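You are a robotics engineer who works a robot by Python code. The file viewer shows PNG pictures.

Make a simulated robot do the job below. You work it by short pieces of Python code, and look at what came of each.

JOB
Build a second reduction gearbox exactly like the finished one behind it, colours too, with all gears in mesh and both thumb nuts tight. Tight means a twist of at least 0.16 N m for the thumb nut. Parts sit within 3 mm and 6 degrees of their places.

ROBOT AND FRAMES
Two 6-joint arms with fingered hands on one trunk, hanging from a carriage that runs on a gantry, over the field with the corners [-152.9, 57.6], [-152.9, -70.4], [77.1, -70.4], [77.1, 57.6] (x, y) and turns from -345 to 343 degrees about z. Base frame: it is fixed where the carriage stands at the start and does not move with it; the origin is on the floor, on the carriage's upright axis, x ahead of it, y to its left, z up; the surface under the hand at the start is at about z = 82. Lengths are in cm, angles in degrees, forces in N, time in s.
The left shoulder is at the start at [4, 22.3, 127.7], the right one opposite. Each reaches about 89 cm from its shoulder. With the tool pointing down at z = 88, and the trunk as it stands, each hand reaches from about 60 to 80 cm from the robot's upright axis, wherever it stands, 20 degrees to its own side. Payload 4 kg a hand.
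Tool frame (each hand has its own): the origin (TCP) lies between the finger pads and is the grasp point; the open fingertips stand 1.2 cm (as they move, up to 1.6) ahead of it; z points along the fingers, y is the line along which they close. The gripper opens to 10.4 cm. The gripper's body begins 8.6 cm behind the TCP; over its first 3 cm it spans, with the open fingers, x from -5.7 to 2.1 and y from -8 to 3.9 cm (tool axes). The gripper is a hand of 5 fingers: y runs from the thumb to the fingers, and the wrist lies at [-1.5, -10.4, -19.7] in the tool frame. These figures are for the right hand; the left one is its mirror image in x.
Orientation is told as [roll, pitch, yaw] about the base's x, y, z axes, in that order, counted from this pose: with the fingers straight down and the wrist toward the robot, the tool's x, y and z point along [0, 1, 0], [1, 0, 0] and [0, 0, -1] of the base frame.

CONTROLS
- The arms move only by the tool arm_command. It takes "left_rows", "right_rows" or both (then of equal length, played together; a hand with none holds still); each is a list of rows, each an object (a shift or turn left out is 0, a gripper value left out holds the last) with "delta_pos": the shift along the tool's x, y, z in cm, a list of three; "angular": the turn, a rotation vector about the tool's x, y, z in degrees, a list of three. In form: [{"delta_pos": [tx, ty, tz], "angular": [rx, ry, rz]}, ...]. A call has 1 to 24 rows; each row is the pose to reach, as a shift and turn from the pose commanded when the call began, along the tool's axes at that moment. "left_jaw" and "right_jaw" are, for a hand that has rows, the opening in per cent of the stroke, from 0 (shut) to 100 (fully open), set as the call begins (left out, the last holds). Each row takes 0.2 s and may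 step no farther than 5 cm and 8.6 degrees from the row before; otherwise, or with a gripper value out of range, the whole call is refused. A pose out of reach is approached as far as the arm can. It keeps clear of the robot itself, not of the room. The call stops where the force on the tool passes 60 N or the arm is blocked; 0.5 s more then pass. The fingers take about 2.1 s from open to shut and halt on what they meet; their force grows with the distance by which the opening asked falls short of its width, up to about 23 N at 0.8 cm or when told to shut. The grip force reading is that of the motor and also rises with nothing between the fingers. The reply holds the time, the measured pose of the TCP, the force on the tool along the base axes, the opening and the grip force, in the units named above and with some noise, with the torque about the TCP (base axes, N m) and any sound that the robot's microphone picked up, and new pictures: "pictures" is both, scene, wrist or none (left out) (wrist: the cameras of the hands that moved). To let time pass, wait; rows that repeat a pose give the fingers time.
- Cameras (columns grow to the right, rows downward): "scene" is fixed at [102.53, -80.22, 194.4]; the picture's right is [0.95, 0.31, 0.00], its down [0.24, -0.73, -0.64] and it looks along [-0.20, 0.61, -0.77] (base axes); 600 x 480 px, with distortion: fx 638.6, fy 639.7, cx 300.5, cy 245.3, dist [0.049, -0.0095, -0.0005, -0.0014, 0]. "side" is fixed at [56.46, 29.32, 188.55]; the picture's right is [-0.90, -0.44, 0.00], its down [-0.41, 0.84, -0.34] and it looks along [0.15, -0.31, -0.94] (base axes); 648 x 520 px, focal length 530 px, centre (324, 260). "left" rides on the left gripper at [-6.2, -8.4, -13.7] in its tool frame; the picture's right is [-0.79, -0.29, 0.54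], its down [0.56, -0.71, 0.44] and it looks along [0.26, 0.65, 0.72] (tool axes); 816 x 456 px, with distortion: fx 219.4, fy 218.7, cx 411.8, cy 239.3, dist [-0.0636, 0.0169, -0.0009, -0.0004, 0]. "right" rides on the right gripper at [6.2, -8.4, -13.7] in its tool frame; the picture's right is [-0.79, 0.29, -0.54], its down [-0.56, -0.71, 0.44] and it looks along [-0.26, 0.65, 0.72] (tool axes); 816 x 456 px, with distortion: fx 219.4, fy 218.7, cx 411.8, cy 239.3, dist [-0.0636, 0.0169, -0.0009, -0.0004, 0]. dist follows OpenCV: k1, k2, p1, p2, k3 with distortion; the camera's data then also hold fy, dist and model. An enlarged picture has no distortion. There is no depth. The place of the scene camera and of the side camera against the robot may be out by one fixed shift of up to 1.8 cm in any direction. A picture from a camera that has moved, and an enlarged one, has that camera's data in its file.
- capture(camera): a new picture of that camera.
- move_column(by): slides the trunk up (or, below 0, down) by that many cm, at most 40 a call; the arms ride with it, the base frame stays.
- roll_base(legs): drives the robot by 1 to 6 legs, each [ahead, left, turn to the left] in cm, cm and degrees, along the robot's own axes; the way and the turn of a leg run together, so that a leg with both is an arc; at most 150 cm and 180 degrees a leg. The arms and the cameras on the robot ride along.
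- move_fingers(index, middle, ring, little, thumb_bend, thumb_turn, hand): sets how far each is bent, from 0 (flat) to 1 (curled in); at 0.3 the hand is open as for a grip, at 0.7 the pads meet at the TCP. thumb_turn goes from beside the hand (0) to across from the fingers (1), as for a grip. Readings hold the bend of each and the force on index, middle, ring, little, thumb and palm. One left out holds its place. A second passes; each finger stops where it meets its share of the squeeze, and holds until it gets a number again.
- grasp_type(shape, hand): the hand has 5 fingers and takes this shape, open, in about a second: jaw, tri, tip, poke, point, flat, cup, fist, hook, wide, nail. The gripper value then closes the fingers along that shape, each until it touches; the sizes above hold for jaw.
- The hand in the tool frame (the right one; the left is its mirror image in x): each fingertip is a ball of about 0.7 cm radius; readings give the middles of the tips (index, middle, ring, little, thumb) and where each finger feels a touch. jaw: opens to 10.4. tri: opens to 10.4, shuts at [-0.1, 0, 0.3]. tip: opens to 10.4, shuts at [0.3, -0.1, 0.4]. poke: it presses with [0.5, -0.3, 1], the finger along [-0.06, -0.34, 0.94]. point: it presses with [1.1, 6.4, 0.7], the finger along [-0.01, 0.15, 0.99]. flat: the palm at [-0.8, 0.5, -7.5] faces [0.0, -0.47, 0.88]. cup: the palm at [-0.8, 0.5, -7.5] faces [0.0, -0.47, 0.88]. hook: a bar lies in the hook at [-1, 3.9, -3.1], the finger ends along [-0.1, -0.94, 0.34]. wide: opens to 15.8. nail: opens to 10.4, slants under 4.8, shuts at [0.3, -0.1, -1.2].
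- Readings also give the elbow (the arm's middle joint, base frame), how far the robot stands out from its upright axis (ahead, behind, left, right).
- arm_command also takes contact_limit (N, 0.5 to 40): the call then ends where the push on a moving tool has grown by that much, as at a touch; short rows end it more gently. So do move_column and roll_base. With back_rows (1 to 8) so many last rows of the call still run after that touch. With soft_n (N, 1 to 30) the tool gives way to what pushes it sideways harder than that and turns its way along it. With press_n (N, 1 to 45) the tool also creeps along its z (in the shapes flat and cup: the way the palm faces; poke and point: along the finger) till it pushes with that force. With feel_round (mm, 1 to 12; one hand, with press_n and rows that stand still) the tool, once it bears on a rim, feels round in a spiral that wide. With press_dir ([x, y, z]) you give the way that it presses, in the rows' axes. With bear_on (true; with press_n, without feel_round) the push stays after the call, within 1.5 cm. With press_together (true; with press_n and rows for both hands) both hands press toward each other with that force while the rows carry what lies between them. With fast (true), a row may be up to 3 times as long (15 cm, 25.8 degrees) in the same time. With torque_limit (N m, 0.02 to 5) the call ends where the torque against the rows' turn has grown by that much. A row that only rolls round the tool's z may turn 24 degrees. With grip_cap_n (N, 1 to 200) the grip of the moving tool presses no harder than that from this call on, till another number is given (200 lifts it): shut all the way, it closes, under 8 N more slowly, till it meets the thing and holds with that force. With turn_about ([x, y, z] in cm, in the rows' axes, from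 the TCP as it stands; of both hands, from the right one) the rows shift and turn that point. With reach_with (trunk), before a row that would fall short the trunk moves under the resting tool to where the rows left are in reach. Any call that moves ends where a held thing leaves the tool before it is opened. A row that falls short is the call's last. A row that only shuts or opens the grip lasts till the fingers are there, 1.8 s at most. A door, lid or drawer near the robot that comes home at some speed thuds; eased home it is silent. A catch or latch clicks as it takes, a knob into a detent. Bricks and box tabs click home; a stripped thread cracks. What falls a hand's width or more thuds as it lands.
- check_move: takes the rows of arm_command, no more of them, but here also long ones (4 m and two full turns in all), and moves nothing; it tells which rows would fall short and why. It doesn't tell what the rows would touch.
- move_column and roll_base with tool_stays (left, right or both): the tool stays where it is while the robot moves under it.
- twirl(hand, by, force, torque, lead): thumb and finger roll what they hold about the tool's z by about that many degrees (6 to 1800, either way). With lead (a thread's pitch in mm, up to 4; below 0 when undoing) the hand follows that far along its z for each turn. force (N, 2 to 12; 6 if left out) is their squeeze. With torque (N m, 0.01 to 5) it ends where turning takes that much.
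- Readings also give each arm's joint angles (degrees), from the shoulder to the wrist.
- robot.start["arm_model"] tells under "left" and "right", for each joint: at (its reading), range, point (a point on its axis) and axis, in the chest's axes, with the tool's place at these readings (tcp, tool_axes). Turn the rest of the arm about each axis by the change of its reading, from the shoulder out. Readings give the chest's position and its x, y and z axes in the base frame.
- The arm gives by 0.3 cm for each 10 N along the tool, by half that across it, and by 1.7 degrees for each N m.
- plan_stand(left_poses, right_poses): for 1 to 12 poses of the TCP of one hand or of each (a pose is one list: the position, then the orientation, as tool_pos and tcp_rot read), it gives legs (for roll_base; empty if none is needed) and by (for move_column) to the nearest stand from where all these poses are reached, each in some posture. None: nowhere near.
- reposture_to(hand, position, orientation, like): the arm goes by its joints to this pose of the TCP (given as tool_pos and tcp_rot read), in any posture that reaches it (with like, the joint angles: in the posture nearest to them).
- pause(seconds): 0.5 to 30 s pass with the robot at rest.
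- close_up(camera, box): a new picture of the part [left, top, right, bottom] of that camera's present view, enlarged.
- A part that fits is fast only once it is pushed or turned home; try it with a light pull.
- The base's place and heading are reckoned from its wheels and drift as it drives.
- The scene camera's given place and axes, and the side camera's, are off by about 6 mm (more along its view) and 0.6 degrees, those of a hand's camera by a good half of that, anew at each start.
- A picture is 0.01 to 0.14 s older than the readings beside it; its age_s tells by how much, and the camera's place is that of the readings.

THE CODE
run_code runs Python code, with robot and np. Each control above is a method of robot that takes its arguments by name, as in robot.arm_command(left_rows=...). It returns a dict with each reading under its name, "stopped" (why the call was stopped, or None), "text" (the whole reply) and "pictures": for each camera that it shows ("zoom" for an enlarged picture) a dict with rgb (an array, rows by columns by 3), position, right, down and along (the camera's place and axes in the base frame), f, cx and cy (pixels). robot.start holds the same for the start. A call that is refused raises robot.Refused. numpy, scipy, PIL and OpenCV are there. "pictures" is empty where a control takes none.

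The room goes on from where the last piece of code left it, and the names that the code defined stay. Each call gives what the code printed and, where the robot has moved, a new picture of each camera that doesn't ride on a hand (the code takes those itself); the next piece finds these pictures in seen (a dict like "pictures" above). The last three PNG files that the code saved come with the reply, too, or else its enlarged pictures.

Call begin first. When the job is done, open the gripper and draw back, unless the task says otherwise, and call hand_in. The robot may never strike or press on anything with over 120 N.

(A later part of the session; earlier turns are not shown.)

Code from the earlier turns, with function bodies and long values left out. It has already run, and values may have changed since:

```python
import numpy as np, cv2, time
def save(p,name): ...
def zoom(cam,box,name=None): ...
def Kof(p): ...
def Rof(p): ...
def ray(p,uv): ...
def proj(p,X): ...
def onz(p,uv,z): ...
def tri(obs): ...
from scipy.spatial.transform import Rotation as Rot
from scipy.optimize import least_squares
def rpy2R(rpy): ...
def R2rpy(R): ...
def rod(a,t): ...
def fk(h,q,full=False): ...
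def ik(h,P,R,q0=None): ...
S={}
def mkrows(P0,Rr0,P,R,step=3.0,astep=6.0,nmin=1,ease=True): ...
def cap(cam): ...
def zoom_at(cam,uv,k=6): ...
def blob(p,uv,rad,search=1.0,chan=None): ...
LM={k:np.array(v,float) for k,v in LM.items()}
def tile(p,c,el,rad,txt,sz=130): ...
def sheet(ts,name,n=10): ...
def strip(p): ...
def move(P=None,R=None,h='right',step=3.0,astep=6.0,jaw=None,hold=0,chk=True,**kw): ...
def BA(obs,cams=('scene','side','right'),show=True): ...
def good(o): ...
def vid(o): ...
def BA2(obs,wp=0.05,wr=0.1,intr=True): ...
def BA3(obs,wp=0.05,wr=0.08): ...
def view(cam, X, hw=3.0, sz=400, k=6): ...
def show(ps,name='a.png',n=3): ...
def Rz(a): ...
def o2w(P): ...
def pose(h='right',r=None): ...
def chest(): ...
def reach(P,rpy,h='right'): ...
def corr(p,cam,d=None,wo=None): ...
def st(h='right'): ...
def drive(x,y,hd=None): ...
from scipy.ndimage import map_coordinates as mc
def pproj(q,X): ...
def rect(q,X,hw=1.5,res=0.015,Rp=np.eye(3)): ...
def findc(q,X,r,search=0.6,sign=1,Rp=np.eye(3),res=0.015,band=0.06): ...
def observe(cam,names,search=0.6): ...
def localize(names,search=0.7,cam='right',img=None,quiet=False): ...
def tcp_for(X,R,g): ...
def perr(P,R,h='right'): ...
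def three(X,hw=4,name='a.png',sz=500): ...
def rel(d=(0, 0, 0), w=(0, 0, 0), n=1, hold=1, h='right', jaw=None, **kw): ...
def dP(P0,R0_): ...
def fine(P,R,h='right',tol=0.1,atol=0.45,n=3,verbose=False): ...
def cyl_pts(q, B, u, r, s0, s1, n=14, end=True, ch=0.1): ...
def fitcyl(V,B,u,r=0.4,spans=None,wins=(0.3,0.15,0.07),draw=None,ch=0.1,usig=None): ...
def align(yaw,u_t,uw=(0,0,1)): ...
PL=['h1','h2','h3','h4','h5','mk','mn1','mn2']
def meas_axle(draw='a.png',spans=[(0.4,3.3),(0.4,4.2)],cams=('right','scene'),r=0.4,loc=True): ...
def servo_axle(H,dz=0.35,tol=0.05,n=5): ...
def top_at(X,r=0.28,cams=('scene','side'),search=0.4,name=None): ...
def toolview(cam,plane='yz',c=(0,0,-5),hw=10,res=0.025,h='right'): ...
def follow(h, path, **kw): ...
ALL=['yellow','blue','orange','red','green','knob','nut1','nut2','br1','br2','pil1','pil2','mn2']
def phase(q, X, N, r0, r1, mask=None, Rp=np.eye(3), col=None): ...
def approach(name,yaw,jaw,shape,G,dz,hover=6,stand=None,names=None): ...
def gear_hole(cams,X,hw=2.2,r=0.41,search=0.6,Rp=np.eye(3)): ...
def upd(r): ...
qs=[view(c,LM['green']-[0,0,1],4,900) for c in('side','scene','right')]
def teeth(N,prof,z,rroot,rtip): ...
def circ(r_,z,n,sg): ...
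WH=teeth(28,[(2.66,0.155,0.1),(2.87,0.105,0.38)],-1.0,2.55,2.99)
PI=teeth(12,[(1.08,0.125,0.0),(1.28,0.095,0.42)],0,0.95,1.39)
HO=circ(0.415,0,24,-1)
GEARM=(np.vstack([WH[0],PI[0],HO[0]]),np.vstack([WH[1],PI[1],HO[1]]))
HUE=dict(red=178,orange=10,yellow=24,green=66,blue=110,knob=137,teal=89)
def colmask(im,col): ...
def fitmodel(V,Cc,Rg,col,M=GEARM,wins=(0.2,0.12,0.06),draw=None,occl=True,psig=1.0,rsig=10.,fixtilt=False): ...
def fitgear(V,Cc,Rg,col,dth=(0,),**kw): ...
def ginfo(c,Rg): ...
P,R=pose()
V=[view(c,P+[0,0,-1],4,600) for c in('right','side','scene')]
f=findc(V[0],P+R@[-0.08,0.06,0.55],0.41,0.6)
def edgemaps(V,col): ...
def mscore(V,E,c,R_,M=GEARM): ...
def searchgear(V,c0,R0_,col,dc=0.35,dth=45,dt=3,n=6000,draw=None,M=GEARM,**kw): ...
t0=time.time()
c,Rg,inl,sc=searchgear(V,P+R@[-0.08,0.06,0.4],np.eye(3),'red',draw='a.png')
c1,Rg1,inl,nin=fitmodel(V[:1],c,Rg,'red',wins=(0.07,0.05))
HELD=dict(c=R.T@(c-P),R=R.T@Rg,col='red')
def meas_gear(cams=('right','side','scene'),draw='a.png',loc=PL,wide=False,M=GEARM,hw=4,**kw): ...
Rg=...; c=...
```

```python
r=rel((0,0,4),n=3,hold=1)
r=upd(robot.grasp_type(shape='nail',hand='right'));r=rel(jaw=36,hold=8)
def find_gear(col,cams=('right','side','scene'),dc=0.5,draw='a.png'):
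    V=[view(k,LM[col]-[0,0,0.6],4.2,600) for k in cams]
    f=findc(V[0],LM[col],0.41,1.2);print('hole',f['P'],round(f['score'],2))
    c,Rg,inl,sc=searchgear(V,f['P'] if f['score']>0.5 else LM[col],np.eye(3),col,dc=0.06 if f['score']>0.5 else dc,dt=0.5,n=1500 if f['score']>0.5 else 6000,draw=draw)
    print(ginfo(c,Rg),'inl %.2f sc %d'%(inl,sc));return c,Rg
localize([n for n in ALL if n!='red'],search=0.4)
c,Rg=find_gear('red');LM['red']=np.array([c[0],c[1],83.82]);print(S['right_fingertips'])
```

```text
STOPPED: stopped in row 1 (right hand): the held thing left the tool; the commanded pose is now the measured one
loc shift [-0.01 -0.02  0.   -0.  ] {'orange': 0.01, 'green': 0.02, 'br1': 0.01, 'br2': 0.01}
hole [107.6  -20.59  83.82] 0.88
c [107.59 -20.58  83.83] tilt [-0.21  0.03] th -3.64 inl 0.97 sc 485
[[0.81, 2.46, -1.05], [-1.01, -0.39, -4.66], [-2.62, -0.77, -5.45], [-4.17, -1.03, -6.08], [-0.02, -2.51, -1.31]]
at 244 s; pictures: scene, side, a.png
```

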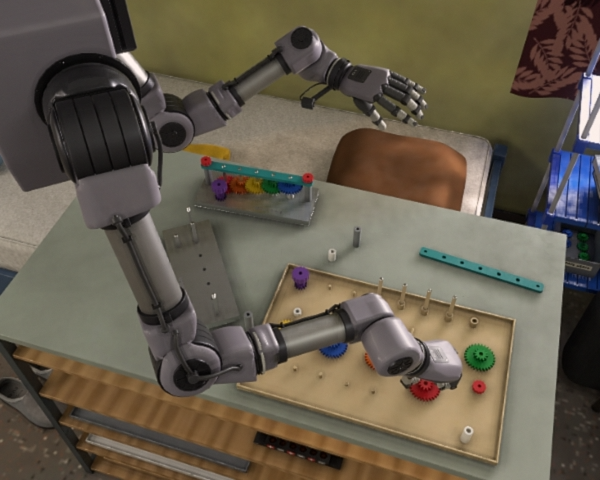

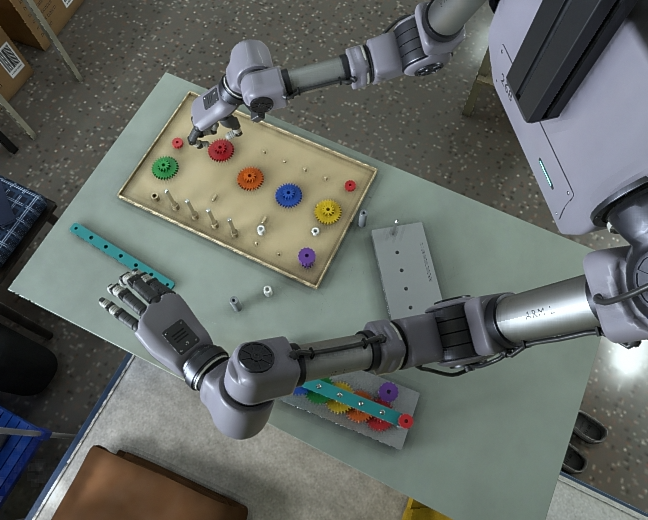

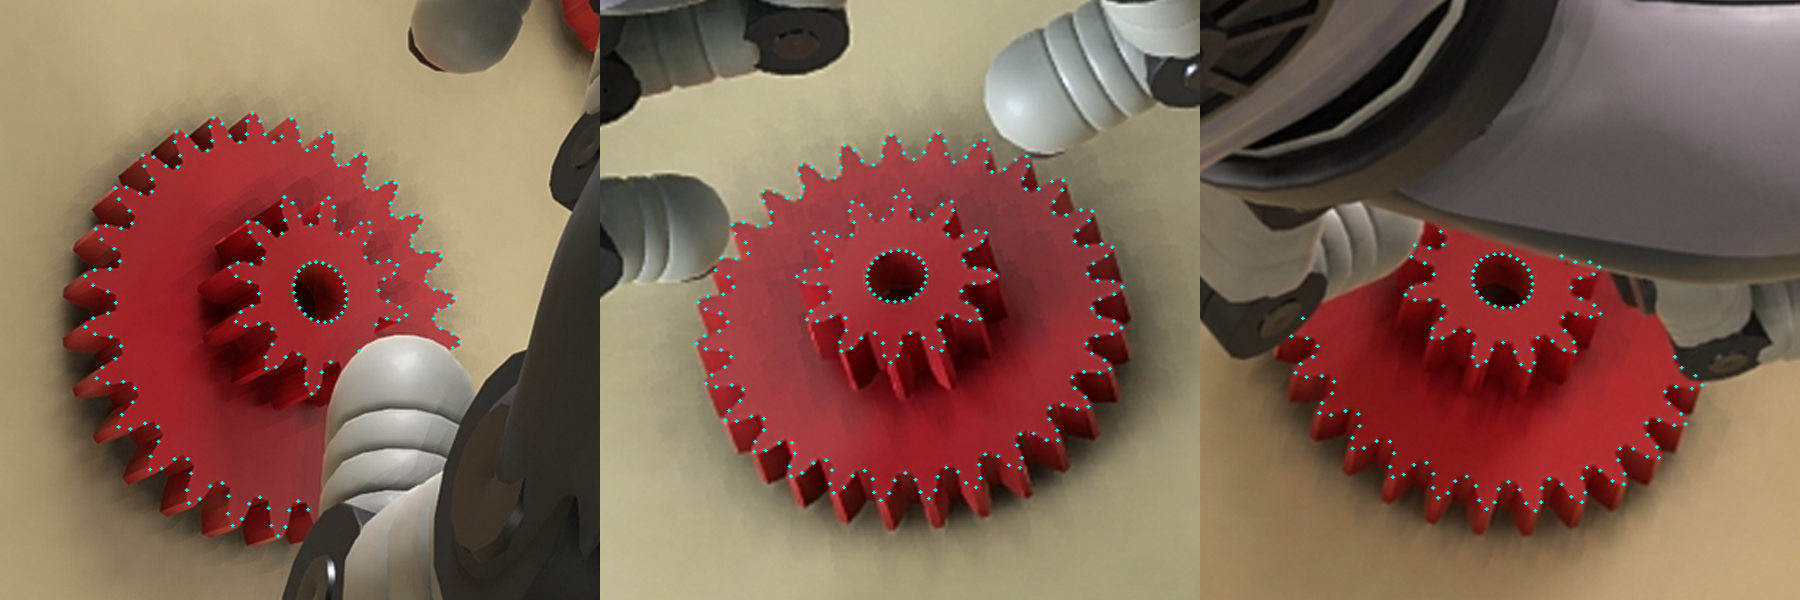

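```python
G_N=np.array([0.42,-0.04,-0.4])
def gap_yaw(Rg,near,off=9.5):
    th=np.degrees(np.arctan2(Rg[1,0],Rg[0,0]));y=th+15-off;return y+30*round((near-y)/30)
yaw=gap_yaw(Rg,36);Rp=rpy2R([0,0,yaw]);Pg=tcp_for(LM['red']-[0,0,1.0],Rp,G_N);print(yaw,Pg)
move(Pg+[0,0,2.2],Rp,step=1,hold=2);localize([n for n in ALL if n!='red'],search=0.4);fine(Pg+[0,0,0.8],Rp);st()
r=rel((0,0,-0.4),n=3,hold=6,press_n=3);st();print(S['right_fingertips'],r.get('right_touch'))
r=rel(jaw=0,hold=8,press_n=3,grip_cap_n=8);st();print(S['right_fingertips'],r.get('right_touch'))
r=rel((0,0,0.9),n=2,hold=2);st();print(S['right_fingertips'],r.get('right_touch'))
P,R=pose();HELD=dict(c=np.array([0.42,-0.04,-1.15]),R=R.T@Rg,col='red')
c,Rg=meas_gear(loc=[n for n in ALL if n!='red'],wide=True,dth=8,n=3000)
```

```text
31.855435624012408 [107.85 -20.92  82.42]
loc shift [ 0.01  0.03 -0.01  0.09] {'orange': 0.0, 'green': 0.01, 'nut2': 0.01, 'br2': 0.02}
t 247.3 P [107.91 -21.06  83.17] rpy [ 0.2   0.   31.99] F [-0.3, 0.5, -0.8] w 3.71 gf 0.0 ff [0.1, 0.0, 0.1, 0.0, 0.0, 0.1]
t 249.4 P [108.04 -20.9   82.59] rpy [ 0.3   0.   32.09] F [0.1, -0.5, 4.0] w 3.65 gf 0.0 ff [2.1, 0.0, 0.0, 0.1, 2.4, 0.0]
[[0.8, 2.45, -1.17], [-1.01, -0.39, -4.66], [-2.62, -0.77, -5.45], [-4.17, -1.03, -6.08], [-0.02, -2.51, -1.31]] [[1.22, 2.08, -0.46], None, None, None, [0.52, -2.23, -0.47]]
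t 251.7 P [108.02 -20.88  82.55] rpy [ 0.2  -0.2  31.99] F [0.0, 0.4, 2.6] w 2.11 gf 8.2 ff [10.6, 0.1, 0.0, 0.1, 7.7, 0.0]
[[0.76, 1.48, -1.22], [-0.97, -0.31, -5.65], [-2.72, -0.52, -6.59], [-4.17, -0.79, -6.85], [0.01, -1.98, -1.37]] [[0.55, 1.19, -0.77], None, None, None, [0.11, -1.49, -1.3]]
t 252.6 P [107.93 -20.93  83.28] rpy [ 0.1  -0.1  31.99] F [1.5, 0.9, -1.3] w 2.08 gf 7.8 ff [9.0, 0.0, 0.1, 0.0, 6.0, 0.0]
[[0.58, 1.58, -1.2], [-0.99, -0.23, -5.92], [-2.72, -0.53, -6.52], [-4.28, -0.83, -6.92], [0.01, -1.98, -1.37]] [[0.63, 1.19, -0.97], None, None, None, [-0.05, -1.52, -1.3]]
c [107.64 -20.61  84.59] tilt [0.54 0.74] th -1.59 inl 0.97 sc 289 tool [ 0.28 -0.14 -1.18] [0.44 0.95]
at 253 s; pictures: scene, side, a.png
```

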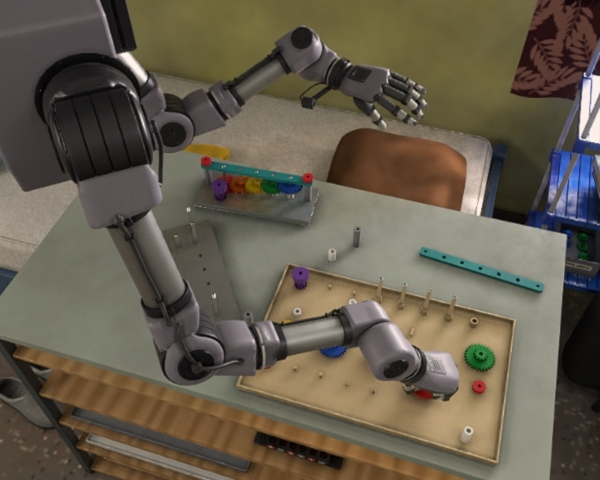

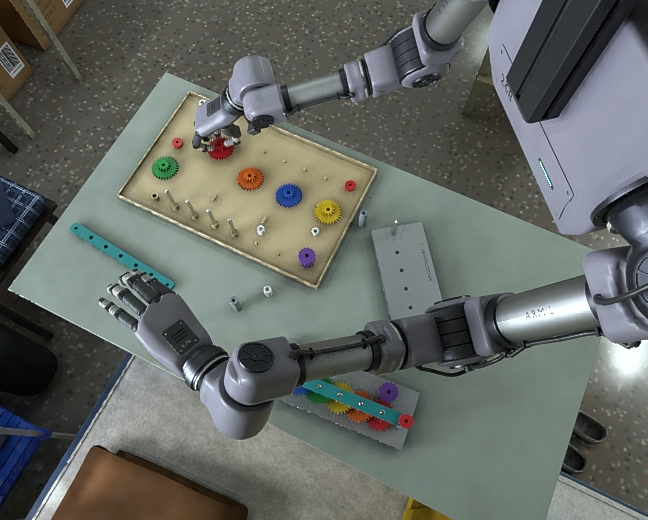

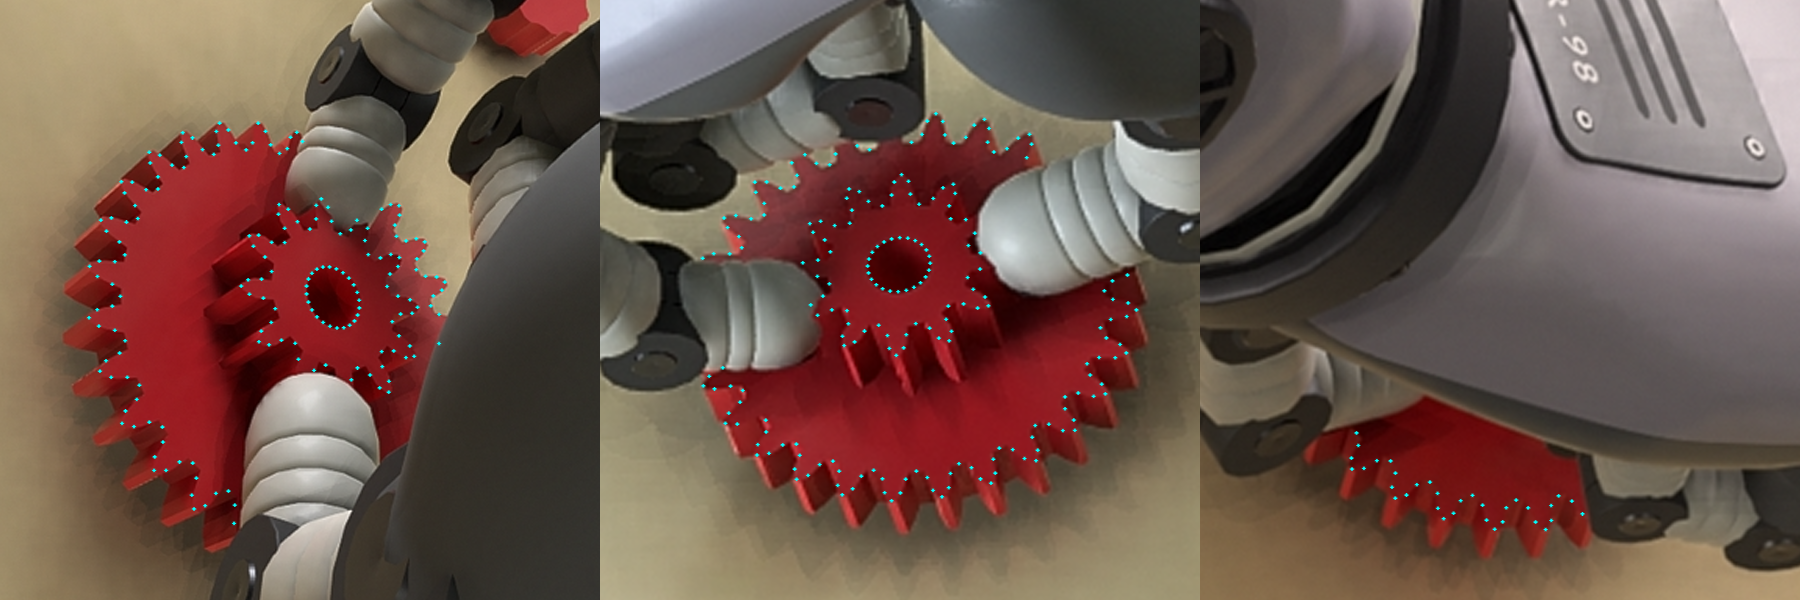

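```python
NR=[n for n in ALL if n!='red']
for i in range(4):
    r=upd(robot.pause(seconds=9));r=rel((-1.5,-1.0,0),n=1,hold=0);r=rel((1.5,1.0,0),n=1,hold=2)
    c,Rg=meas_gear(loc=NR);print(S['time'],S['right_width'],S['right_finger forces'],S.get('right_touch'))
    if S['right_width']<1: break
```

```text
c [107.41 -20.63  84.35] tilt [-5.48 -2.76] th -2.68 inl 0.92 sc 246 tool [ 0.43 -0.32 -1.18] [ 0.66 -6.01]
263.6 1.42 [3.9, 0.0, 0.1, 0.0, 3.9, 0.0] [[0.51, 0.85, -0.68], None, None, None, [0.14, -1.41, -0.53]]
c [107.46 -20.69  84.2 ] tilt [-1.05 -6.59] th 0.07 inl 0.90 sc 142 tool [ 0.51 -0.23 -0.98] [-4.82 -4.31]
274.4 1.31 [5.0, 0.1, 0.0, 0.0, 5.3, 0.0] [[0.43, 0.77, -0.73], None, None, None, [-0.16, -1.52, -0.54]]
c [107.6  -20.64  84.31] tilt [ 0.99 -7.13] th 0.85 inl 0.93 sc 161 tool [ 0.48 -0.07 -0.92] [-6.46 -2.87]
285.6 1.28 [7.8, 0.0, 0.0, 0.1, 6.8, 0.0] [[0.5, 0.84, -0.52], None, None, None, [-0.2, -1.41, -0.62]]
c [107.49 -20.76  84.17] tilt [-2.53 -7.8 ] th 0.47 inl 0.91 sc 169 tool [ 0.46 -0.31 -0.81] [-4.99 -6.36]
296.4 1.29 [11.7, 0.0, 0.0, 0.1, 7.9, 0.1] [[0.56, 0.88, -0.73], None, None, None, [-0.1, -1.38, -0.48]]
at 297 s; pictures: scene, side, a.png
```

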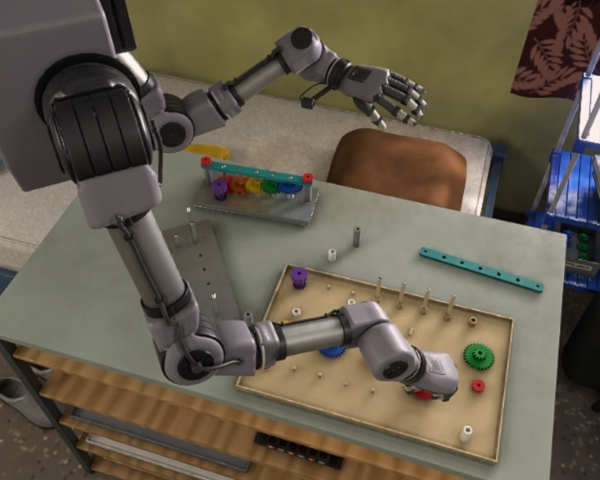

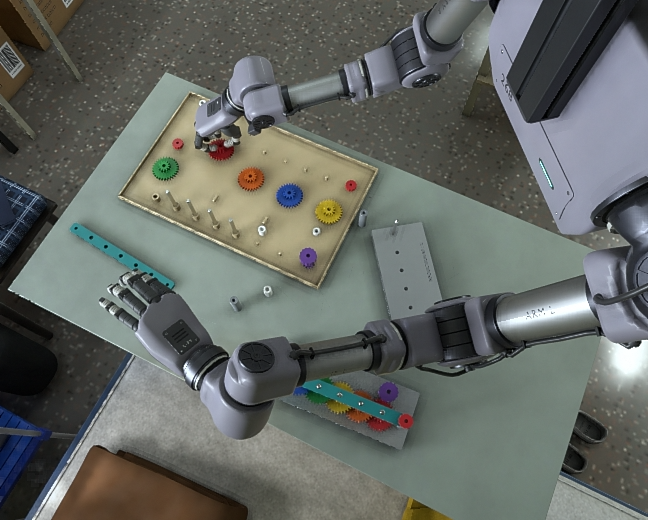

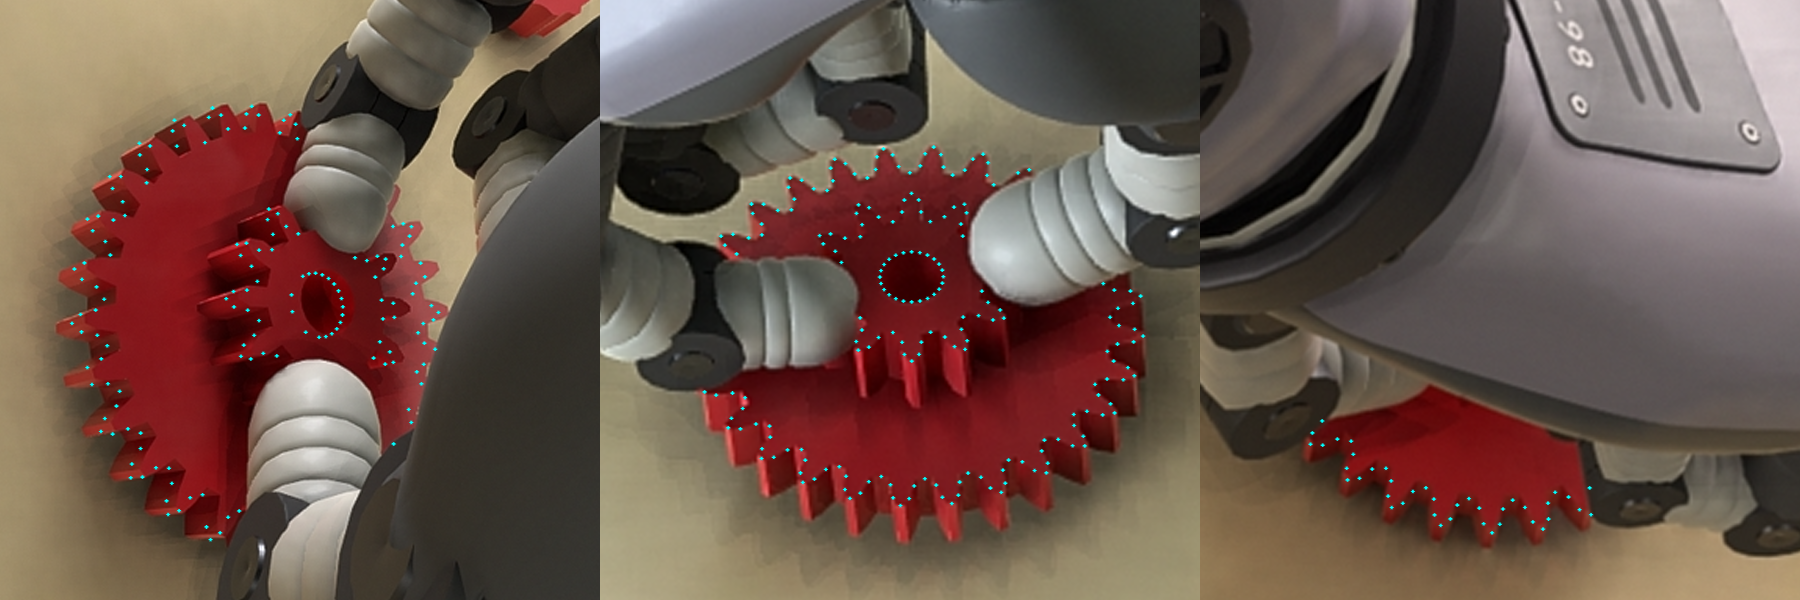

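```python
r=rel((0,0,-0.7),n=5,hold=1,contact_limit=3);st()
r=rel(jaw=36,hold=6);r=rel((0,0,3),n=4,hold=0);r=rel((3,8,14),n=6,hold=2);st()
def survey(names,search=0.8,img='b.png',update=True):
    o1,t1=observe('scene',names,search);o2,t2=observe('side',names,search);sheet(t1+t2,img,len(names))
    for a,b in zip(o1,o2):
        n=a['n'];ok=[x for x in(a,b) if x['ok']]
        if not ok: print(n,'not seen');continue
        X=np.mean([x['P'] for x in ok],0)
        print(n,X,'moved',X-LM[n],len(ok),(a['P']-b['P']) if len(ok)==2 else '')
        if update and np.linalg.norm(X-LM[n])>0.03: LM[n]=X
survey(['yellow','blue','orange','red','green','knob','nut1','nut2','s1','s2','s4'])
show([view(c,LM['red']-[0,0,0.6],4,600) for c in('right','side','scene')])
```

```text
STOPPED: stopped in row 4 (right hand): the force on the tool changed by as much as was asked; the commanded pose now l
t 298.1 P [108.04 -20.93  83.08] rpy [ 0.2   0.   31.67] F [-1.0, 0.4, 0.6] w 1.29 gf 7.0 ff [8.7, 0.0, 0.0, 0.1, 7.5, 0.0]
t 303.9 P [111.09 -12.84 100.15] rpy [ 0.2   0.   31.77] F [0.2, -1.0, 0.5] w 3.79 gf 0.1 ff [0.0, 0.0, 0.0, 0.1, 0.0, 0.0]
yellow [ 78.52 -17.34  83.82] moved [-0.19 -0.1   0.  ] 1 
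blue [ 88.11 -17.13  83.82] moved [-0.18 -0.05  0.  ] 2 [-0. -0.  0.]
orange [ 97.81 -17.04  83.82] moved [-0.17  0.02  0.  ] 2 [-0.01  0.    0.  ]
red [107.49 -20.54  83.82] moved [-0.1   0.04  0.  ] 2 [-0.    0.01  0.  ]
green [116.51 -10.89  83.82] moved [-0.18  0.14  0.  ] 2 [0.01 0.01 0.  ]
knob [77.26 -4.86 86.44] moved [-0.25 -0.11  0.  ] 1 
nut1 [ 76.85 -25.15  83.24] moved [-0.13 -0.1   0.  ] 2 [0. 0. 0.]
nut2 [117.22 -17.58  83.24] moved [-0.16  0.14  0.  ] 2 [ 0. -0.  0.]
s1 [ 78.88 -11.93  82.88] moved [-0.23 -0.1   0.  ] 1 
s2 [89.42 -6.81 83.8 ] moved [-0.25 -0.03  0.  ] 2 [-0.01  0.01  0.  ]
s4 [116.3  -28.34  85.62] moved [-0.03 -0.02  0.  ] 1
at 304 s; pictures: scene, side, b.png, a.png
```

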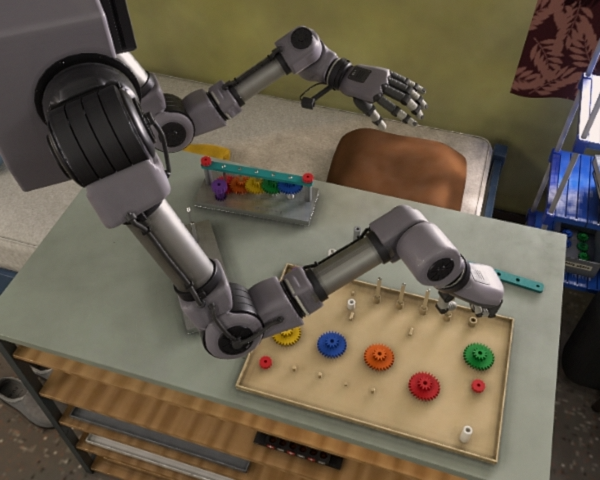

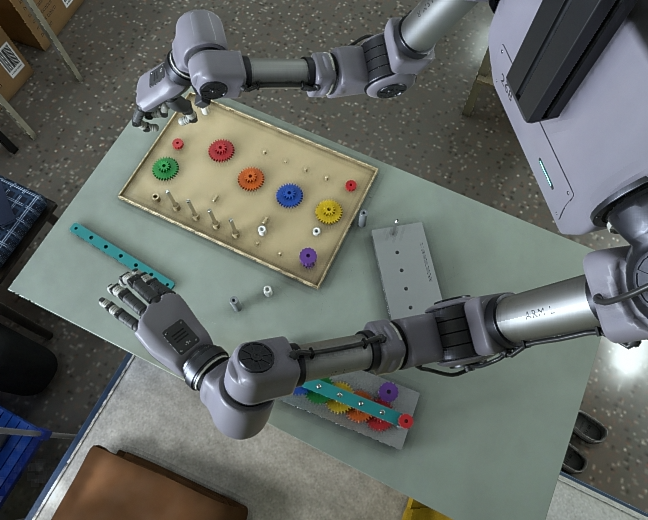

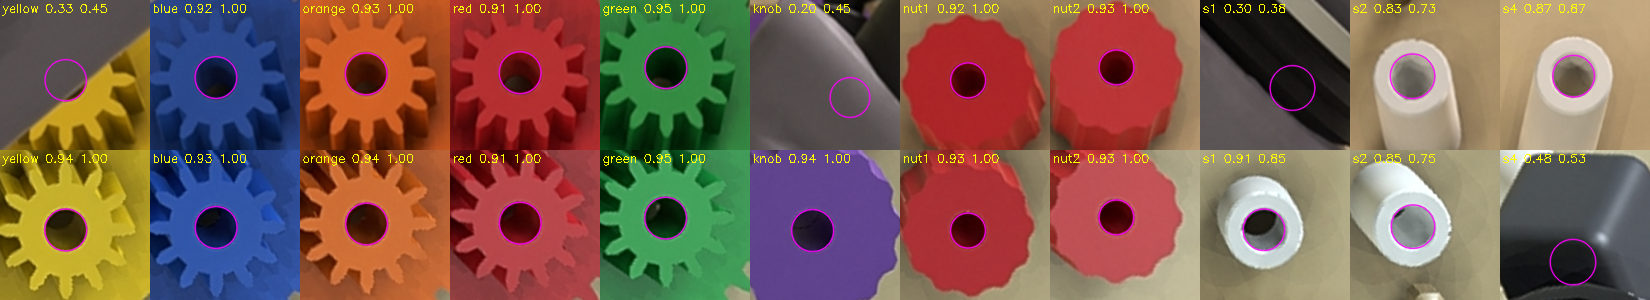

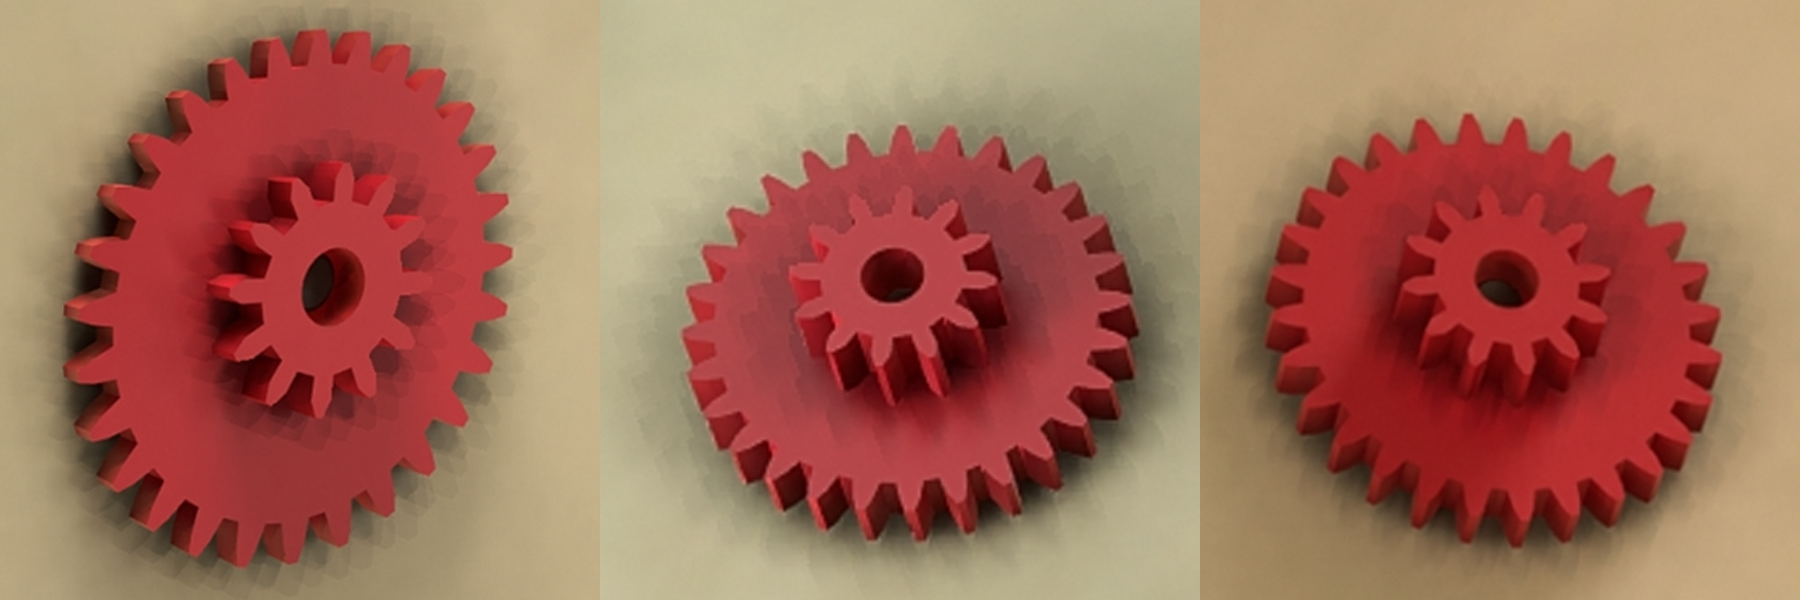

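```python
for n in('a1','a2','a3','a4','a5'):
    X=LM[n];LM[n]=X+[-0.25,0.02+(X[0]-97.9)*0.0062,0]
def pick_gear(col,near=36,names=None):
    names=names or [n for n in ALL if n!=col]
    localize(names,search=0.6)
    c,Rg=find_gear(col,draw='c.png');LM[col]=np.array([c[0],c[1],83.82])
    yaw=gap_yaw(Rg,near);Rp=rpy2R([0,0,yaw]);Pg=tcp_for(LM[col]-[0,0,1.0],Rp,G_N)
    move(Pg+[0,0,2.4],Rp,step=1.2,astep=4,hold=2,jaw=36);localize(names,search=0.4);fine(Pg+[0,0,2.4],Rp,tol=0.12)
    move(Pg+[0,0,0.8],Rp,step=0.6,hold=2,contact_limit=4);localize(names,search=0.4);fine(Pg+[0,0,0.8],Rp)
    r=rel((0,0,-0.4),n=3,hold=6,press_n=3);st();print(r.get('right_touch'))
    assert abs(pose()[0][2]-82.6)<0.35
    r=rel(jaw=0,hold=8,press_n=3,grip_cap_n=8);st();print(S['right_fingertips'],r.get('right_touch'))
    r=rel((0,0,2.0),n=5,hold=2);st();print(r.get('right_touch'))
    P,R=pose();HELD.clear();HELD.update(c=np.array([0.35,-0.1,-1.17]),R=R.T@Rg,col=col)
    return meas_gear(loc=names,wide=True,dth=8,n=3000)
move(LM['red']+[0,0,6],[0,0,32],step=2,hold=2)
c,Rg=pick_gear('red')
for i in range(3):
    r=upd(robot.pause(seconds=12))
    c,Rg=meas_gear(loc=NR);print(S['time'],S['right_width'],S['right_finger forces'],S.get('right_touch'))
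    if S['right_width']<1: break
```

```text
loc shift [-0.27  0.07 -0.08  0.29] {'orange': 0.01, 'green': 0.01, 'br1': 0.01, 'br2': 0.0}
hole [107.5  -20.55  83.82] 0.89
c [107.49 -20.55  83.83] tilt [-0.16  0.01] th -7.63 inl 0.99 sc 646
loc shift [ 0.07 -0.11 -0.06 -0.  ] {'orange': 0.01, 'green': 0.01, 'br2': 0.01}
loc shift [-0.09 -0.02 -0.01 -0.06] {'orange': 0.01, 'green': 0.01, 'br2': 0.01}
t 312.7 P [107.91 -20.74  82.68] rpy [ 0.3  -0.1  27.79] F [-1.0, -0.2, 2.4] w 3.75 gf 0.0 ff [2.0, 0.0, 0.0, 0.0, 1.0, 0.0]
[[1.2, 2.0, -0.46], None, None, None, [0.51, -2.22, -0.53]]
t 314.9 P [107.86 -20.74  82.67] rpy [ 0.3   0.   27.69] F [-1.3, -0.4, 3.4] w 2.01 gf 7.6 ff [11.8, 0.0, 0.0, 0.0, 13.4, 0.0]
[[0.68, 1.49, -1.2], [-1.06, -0.37, -5.63], [-2.69, -0.59, -6.4], [-4.19, -0.92, -6.78], [0.13, -2.06, -1.29]] [[0.58, 1.15, -0.79], None, None, None, [0.32, -1.57, -1.06]]
t 316.5 P [107.71 -20.9   84.42] rpy [ 0.2   0.   27.69] F [0.3, -0.3, -0.8] w 1.93 gf 7.8 ff [10.0, 0.0, 0.0, 0.0, 9.7, 0.0]
[[0.48, 1.08, -0.77], None, None, None, [0.07, -1.61, -1.11]]
c [107.46 -20.62  85.73] tilt [-0.28  0.37] th -5.90 inl 0.98 sc 294 tool [ 0.32 -0.27 -1.28] [ 0.66 -0.08]
c [107.43 -20.63  85.72] tilt [-1.29  1.31] th -6.13 inl 0.97 sc 298 tool [ 0.33 -0.28 -1.26] [ 1.96 -0.53]
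328.5 1.89 [9.3, 0.0, 0.0, 0.0, 9.6, 0.0] [[0.45, 0.9, -0.94], None, None, None, [0.11, -1.58, -1.17]]
c [107.46 -20.64  85.73] tilt [-0.84  1.53] th -5.03 inl 0.99 sc 300 tool [ 0.3  -0.27 -1.28] [ 1.95 -0.03]
340.5 1.95 [9.5, 0.1, 0.1, 0.0, 9.4, 0.1] [[0.62, 0.97, -0.89], None, None, None, [0.09, -1.5, -1.19]]
c [107.44 -20.62  85.73] tilt [-0.91  1.64] th -6.15 inl 0.98 sc 301 tool [ 0.33 -0.27 -1.28] [ 2.08 -0.04]
352.5 1.95 [9.5, 0.1, 0.0, 0.0, 9.3, 0.1] [[0.45, 0.98, -0.88], None, None, None, [0.13, -1.58, -1.19]]
at 353 s; pictures: scene, side, c.png, a.png
```

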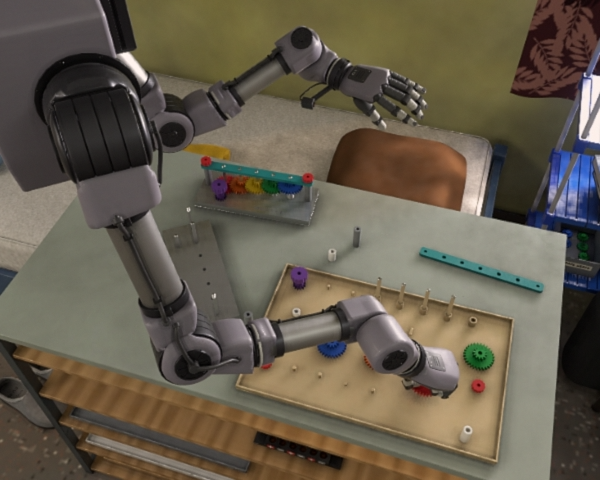

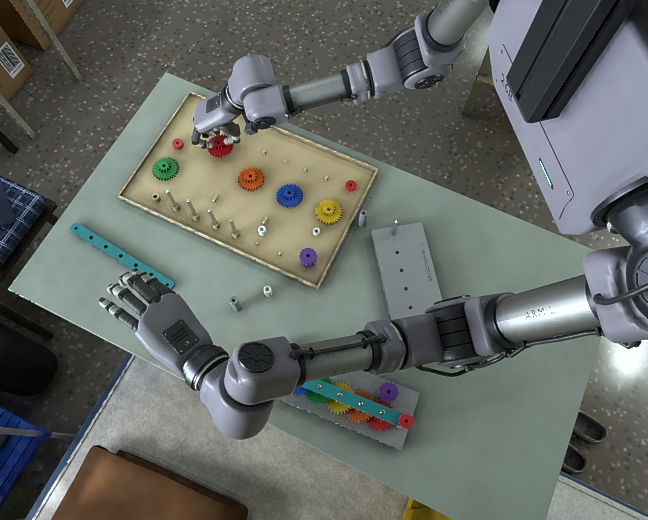

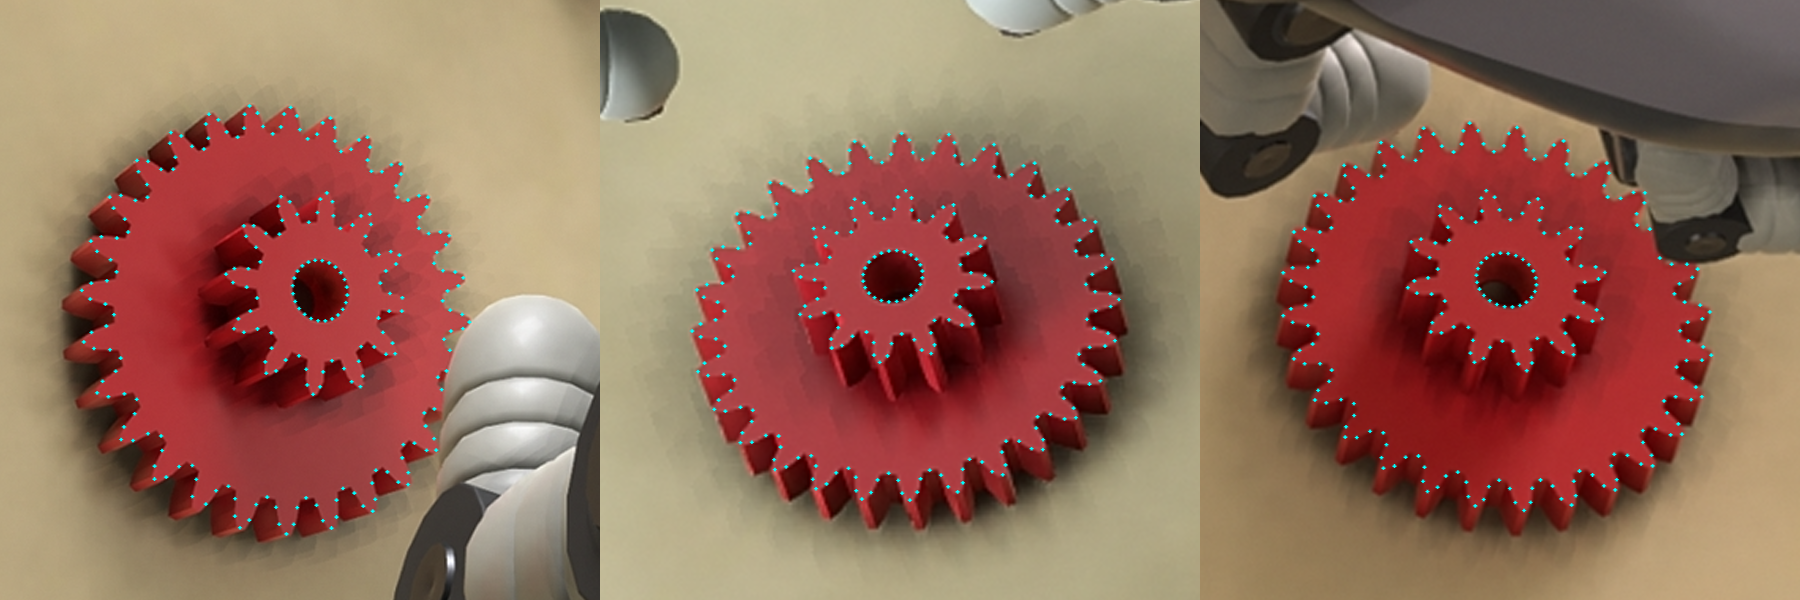

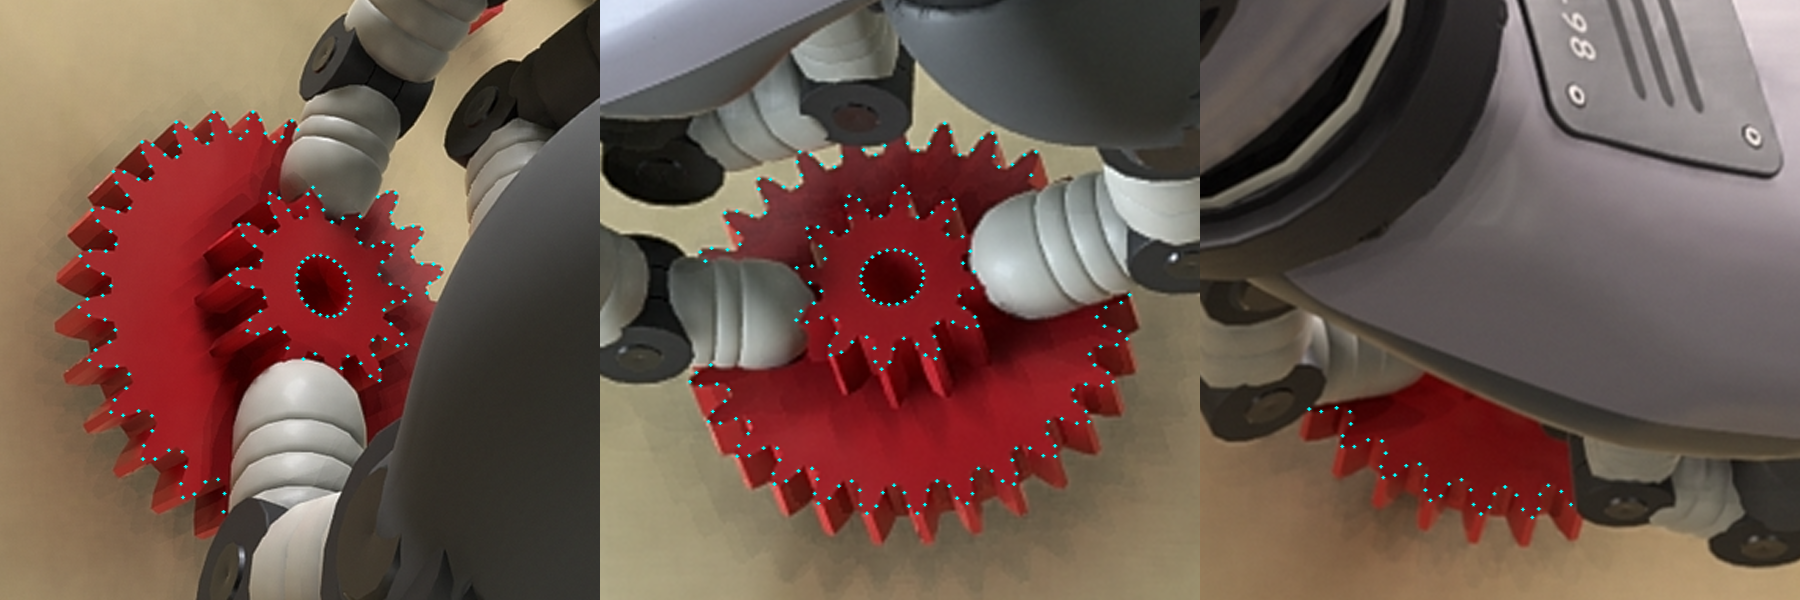

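```python
def cyl_pts(q,B,u,r,s0,s1,n=14,end=True,ch=0.1):
    v=B-q['position'];a=np.cross(u,v);a/=np.linalg.norm(a);b=np.cross(a,u);sg0=-1 if v@u<0 else 1
    X=[];N=[]
    for s in np.linspace(s0,s1,n):
        for sg in(1,-1): X.append(B+s*u+sg*r*a);N.append(sg*a)
    for t in np.linspace(-0.9,0.9,7):
        d=sg0*b*np.cos(t)+a*np.sin(t)
        c1=B+ch*u+r*d;c2=B+(r-ch)*d;nn=d-u*1.0
        vv=v/np.linalg.norm(v);nn=nn-vv*(nn@vv)
        X.append(c1 if (c1-c2)@nn>0 else c2);N.append(nn/np.linalg.norm(nn))
    return np.array(X),np.array(N)
def meas_top(X,cams=('scene','side','right'),r=0.4,rt=0.27,img='b.png',search=0.25):
    # centre of the flat top of a pin
    obs=[];ts=[];Ps=[]
    for c in cams:
        q=view(c,X,1.5,300);f=findc(q,X,rt,search,sign=0,res=0.008,band=0.04)
        cv2.putText(f['tile'],'%s %.2f'%(c,f['score']),(2,12),0,0.4,(255,255,0),1);ts.append(cv2.resize(f['tile'],(300,300)))
        if f['score']>0.4: obs.append((q,f['uv']));Ps.append(f['P'])
    if img: sheet(ts,img,len(ts))
    print('top',[ (p-X)[:2].round(2).tolist() for p in Ps],tri(obs) if len(obs)>1 else '')
    return np.median(Ps,0) if Ps else X
r=rel((0,0,12),n=8,hold=1)
r=drive(-6,-8);st()
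r=move([57,-6,99],[0,0,10],step=1.5,astep=4,hold=2);localize(PL[1:])
LM['ax1']=meas_top(LM['h1']+[0,0,6.6]);print(LM['ax1']-LM['h1'])
LM['pin']=meas_top(np.array([48.48,-3.92,87.62]),img='c.png',search=0.4);print(LM['pin'])
c,Rg=meas_gear(loc=PL[1:],cams=('right','scene'))
```

```text
t 357.8 P [57.26 -9.24 96.64] rpy [ 0.1   0.   28.11] F [0.2, 1.0, -0.5] w 1.95 gf 8.0 ff [9.2, 0.0, 0.1, 0.0, 9.1, 0.1]
loc shift [-0.27  0.1   0.02 -0.1 ] {'h2': 0.01, 'h3': 0.01, 'h4': 0.01, 'mk': 0.01, 'mn2': 0.0}
top [[-0.01, 0.01], [-0.01, 0.02]] (array([51.71, -1.48, 90.24]), [0.0, 0.0])
[-0.01  0.01  6.6 ]
top [[-0.06, 0.07]] 
[48.42 -3.85 87.62]
c [ 56.16  -5.57 100.14] tilt [-0.48  2.37] th -24.19 inl 0.98 sc 168 tool [ 0.26 -0.2  -1.25] [2.42 0.14]
at 359 s; pictures: scene, side, b.png, c.png, a.png
```

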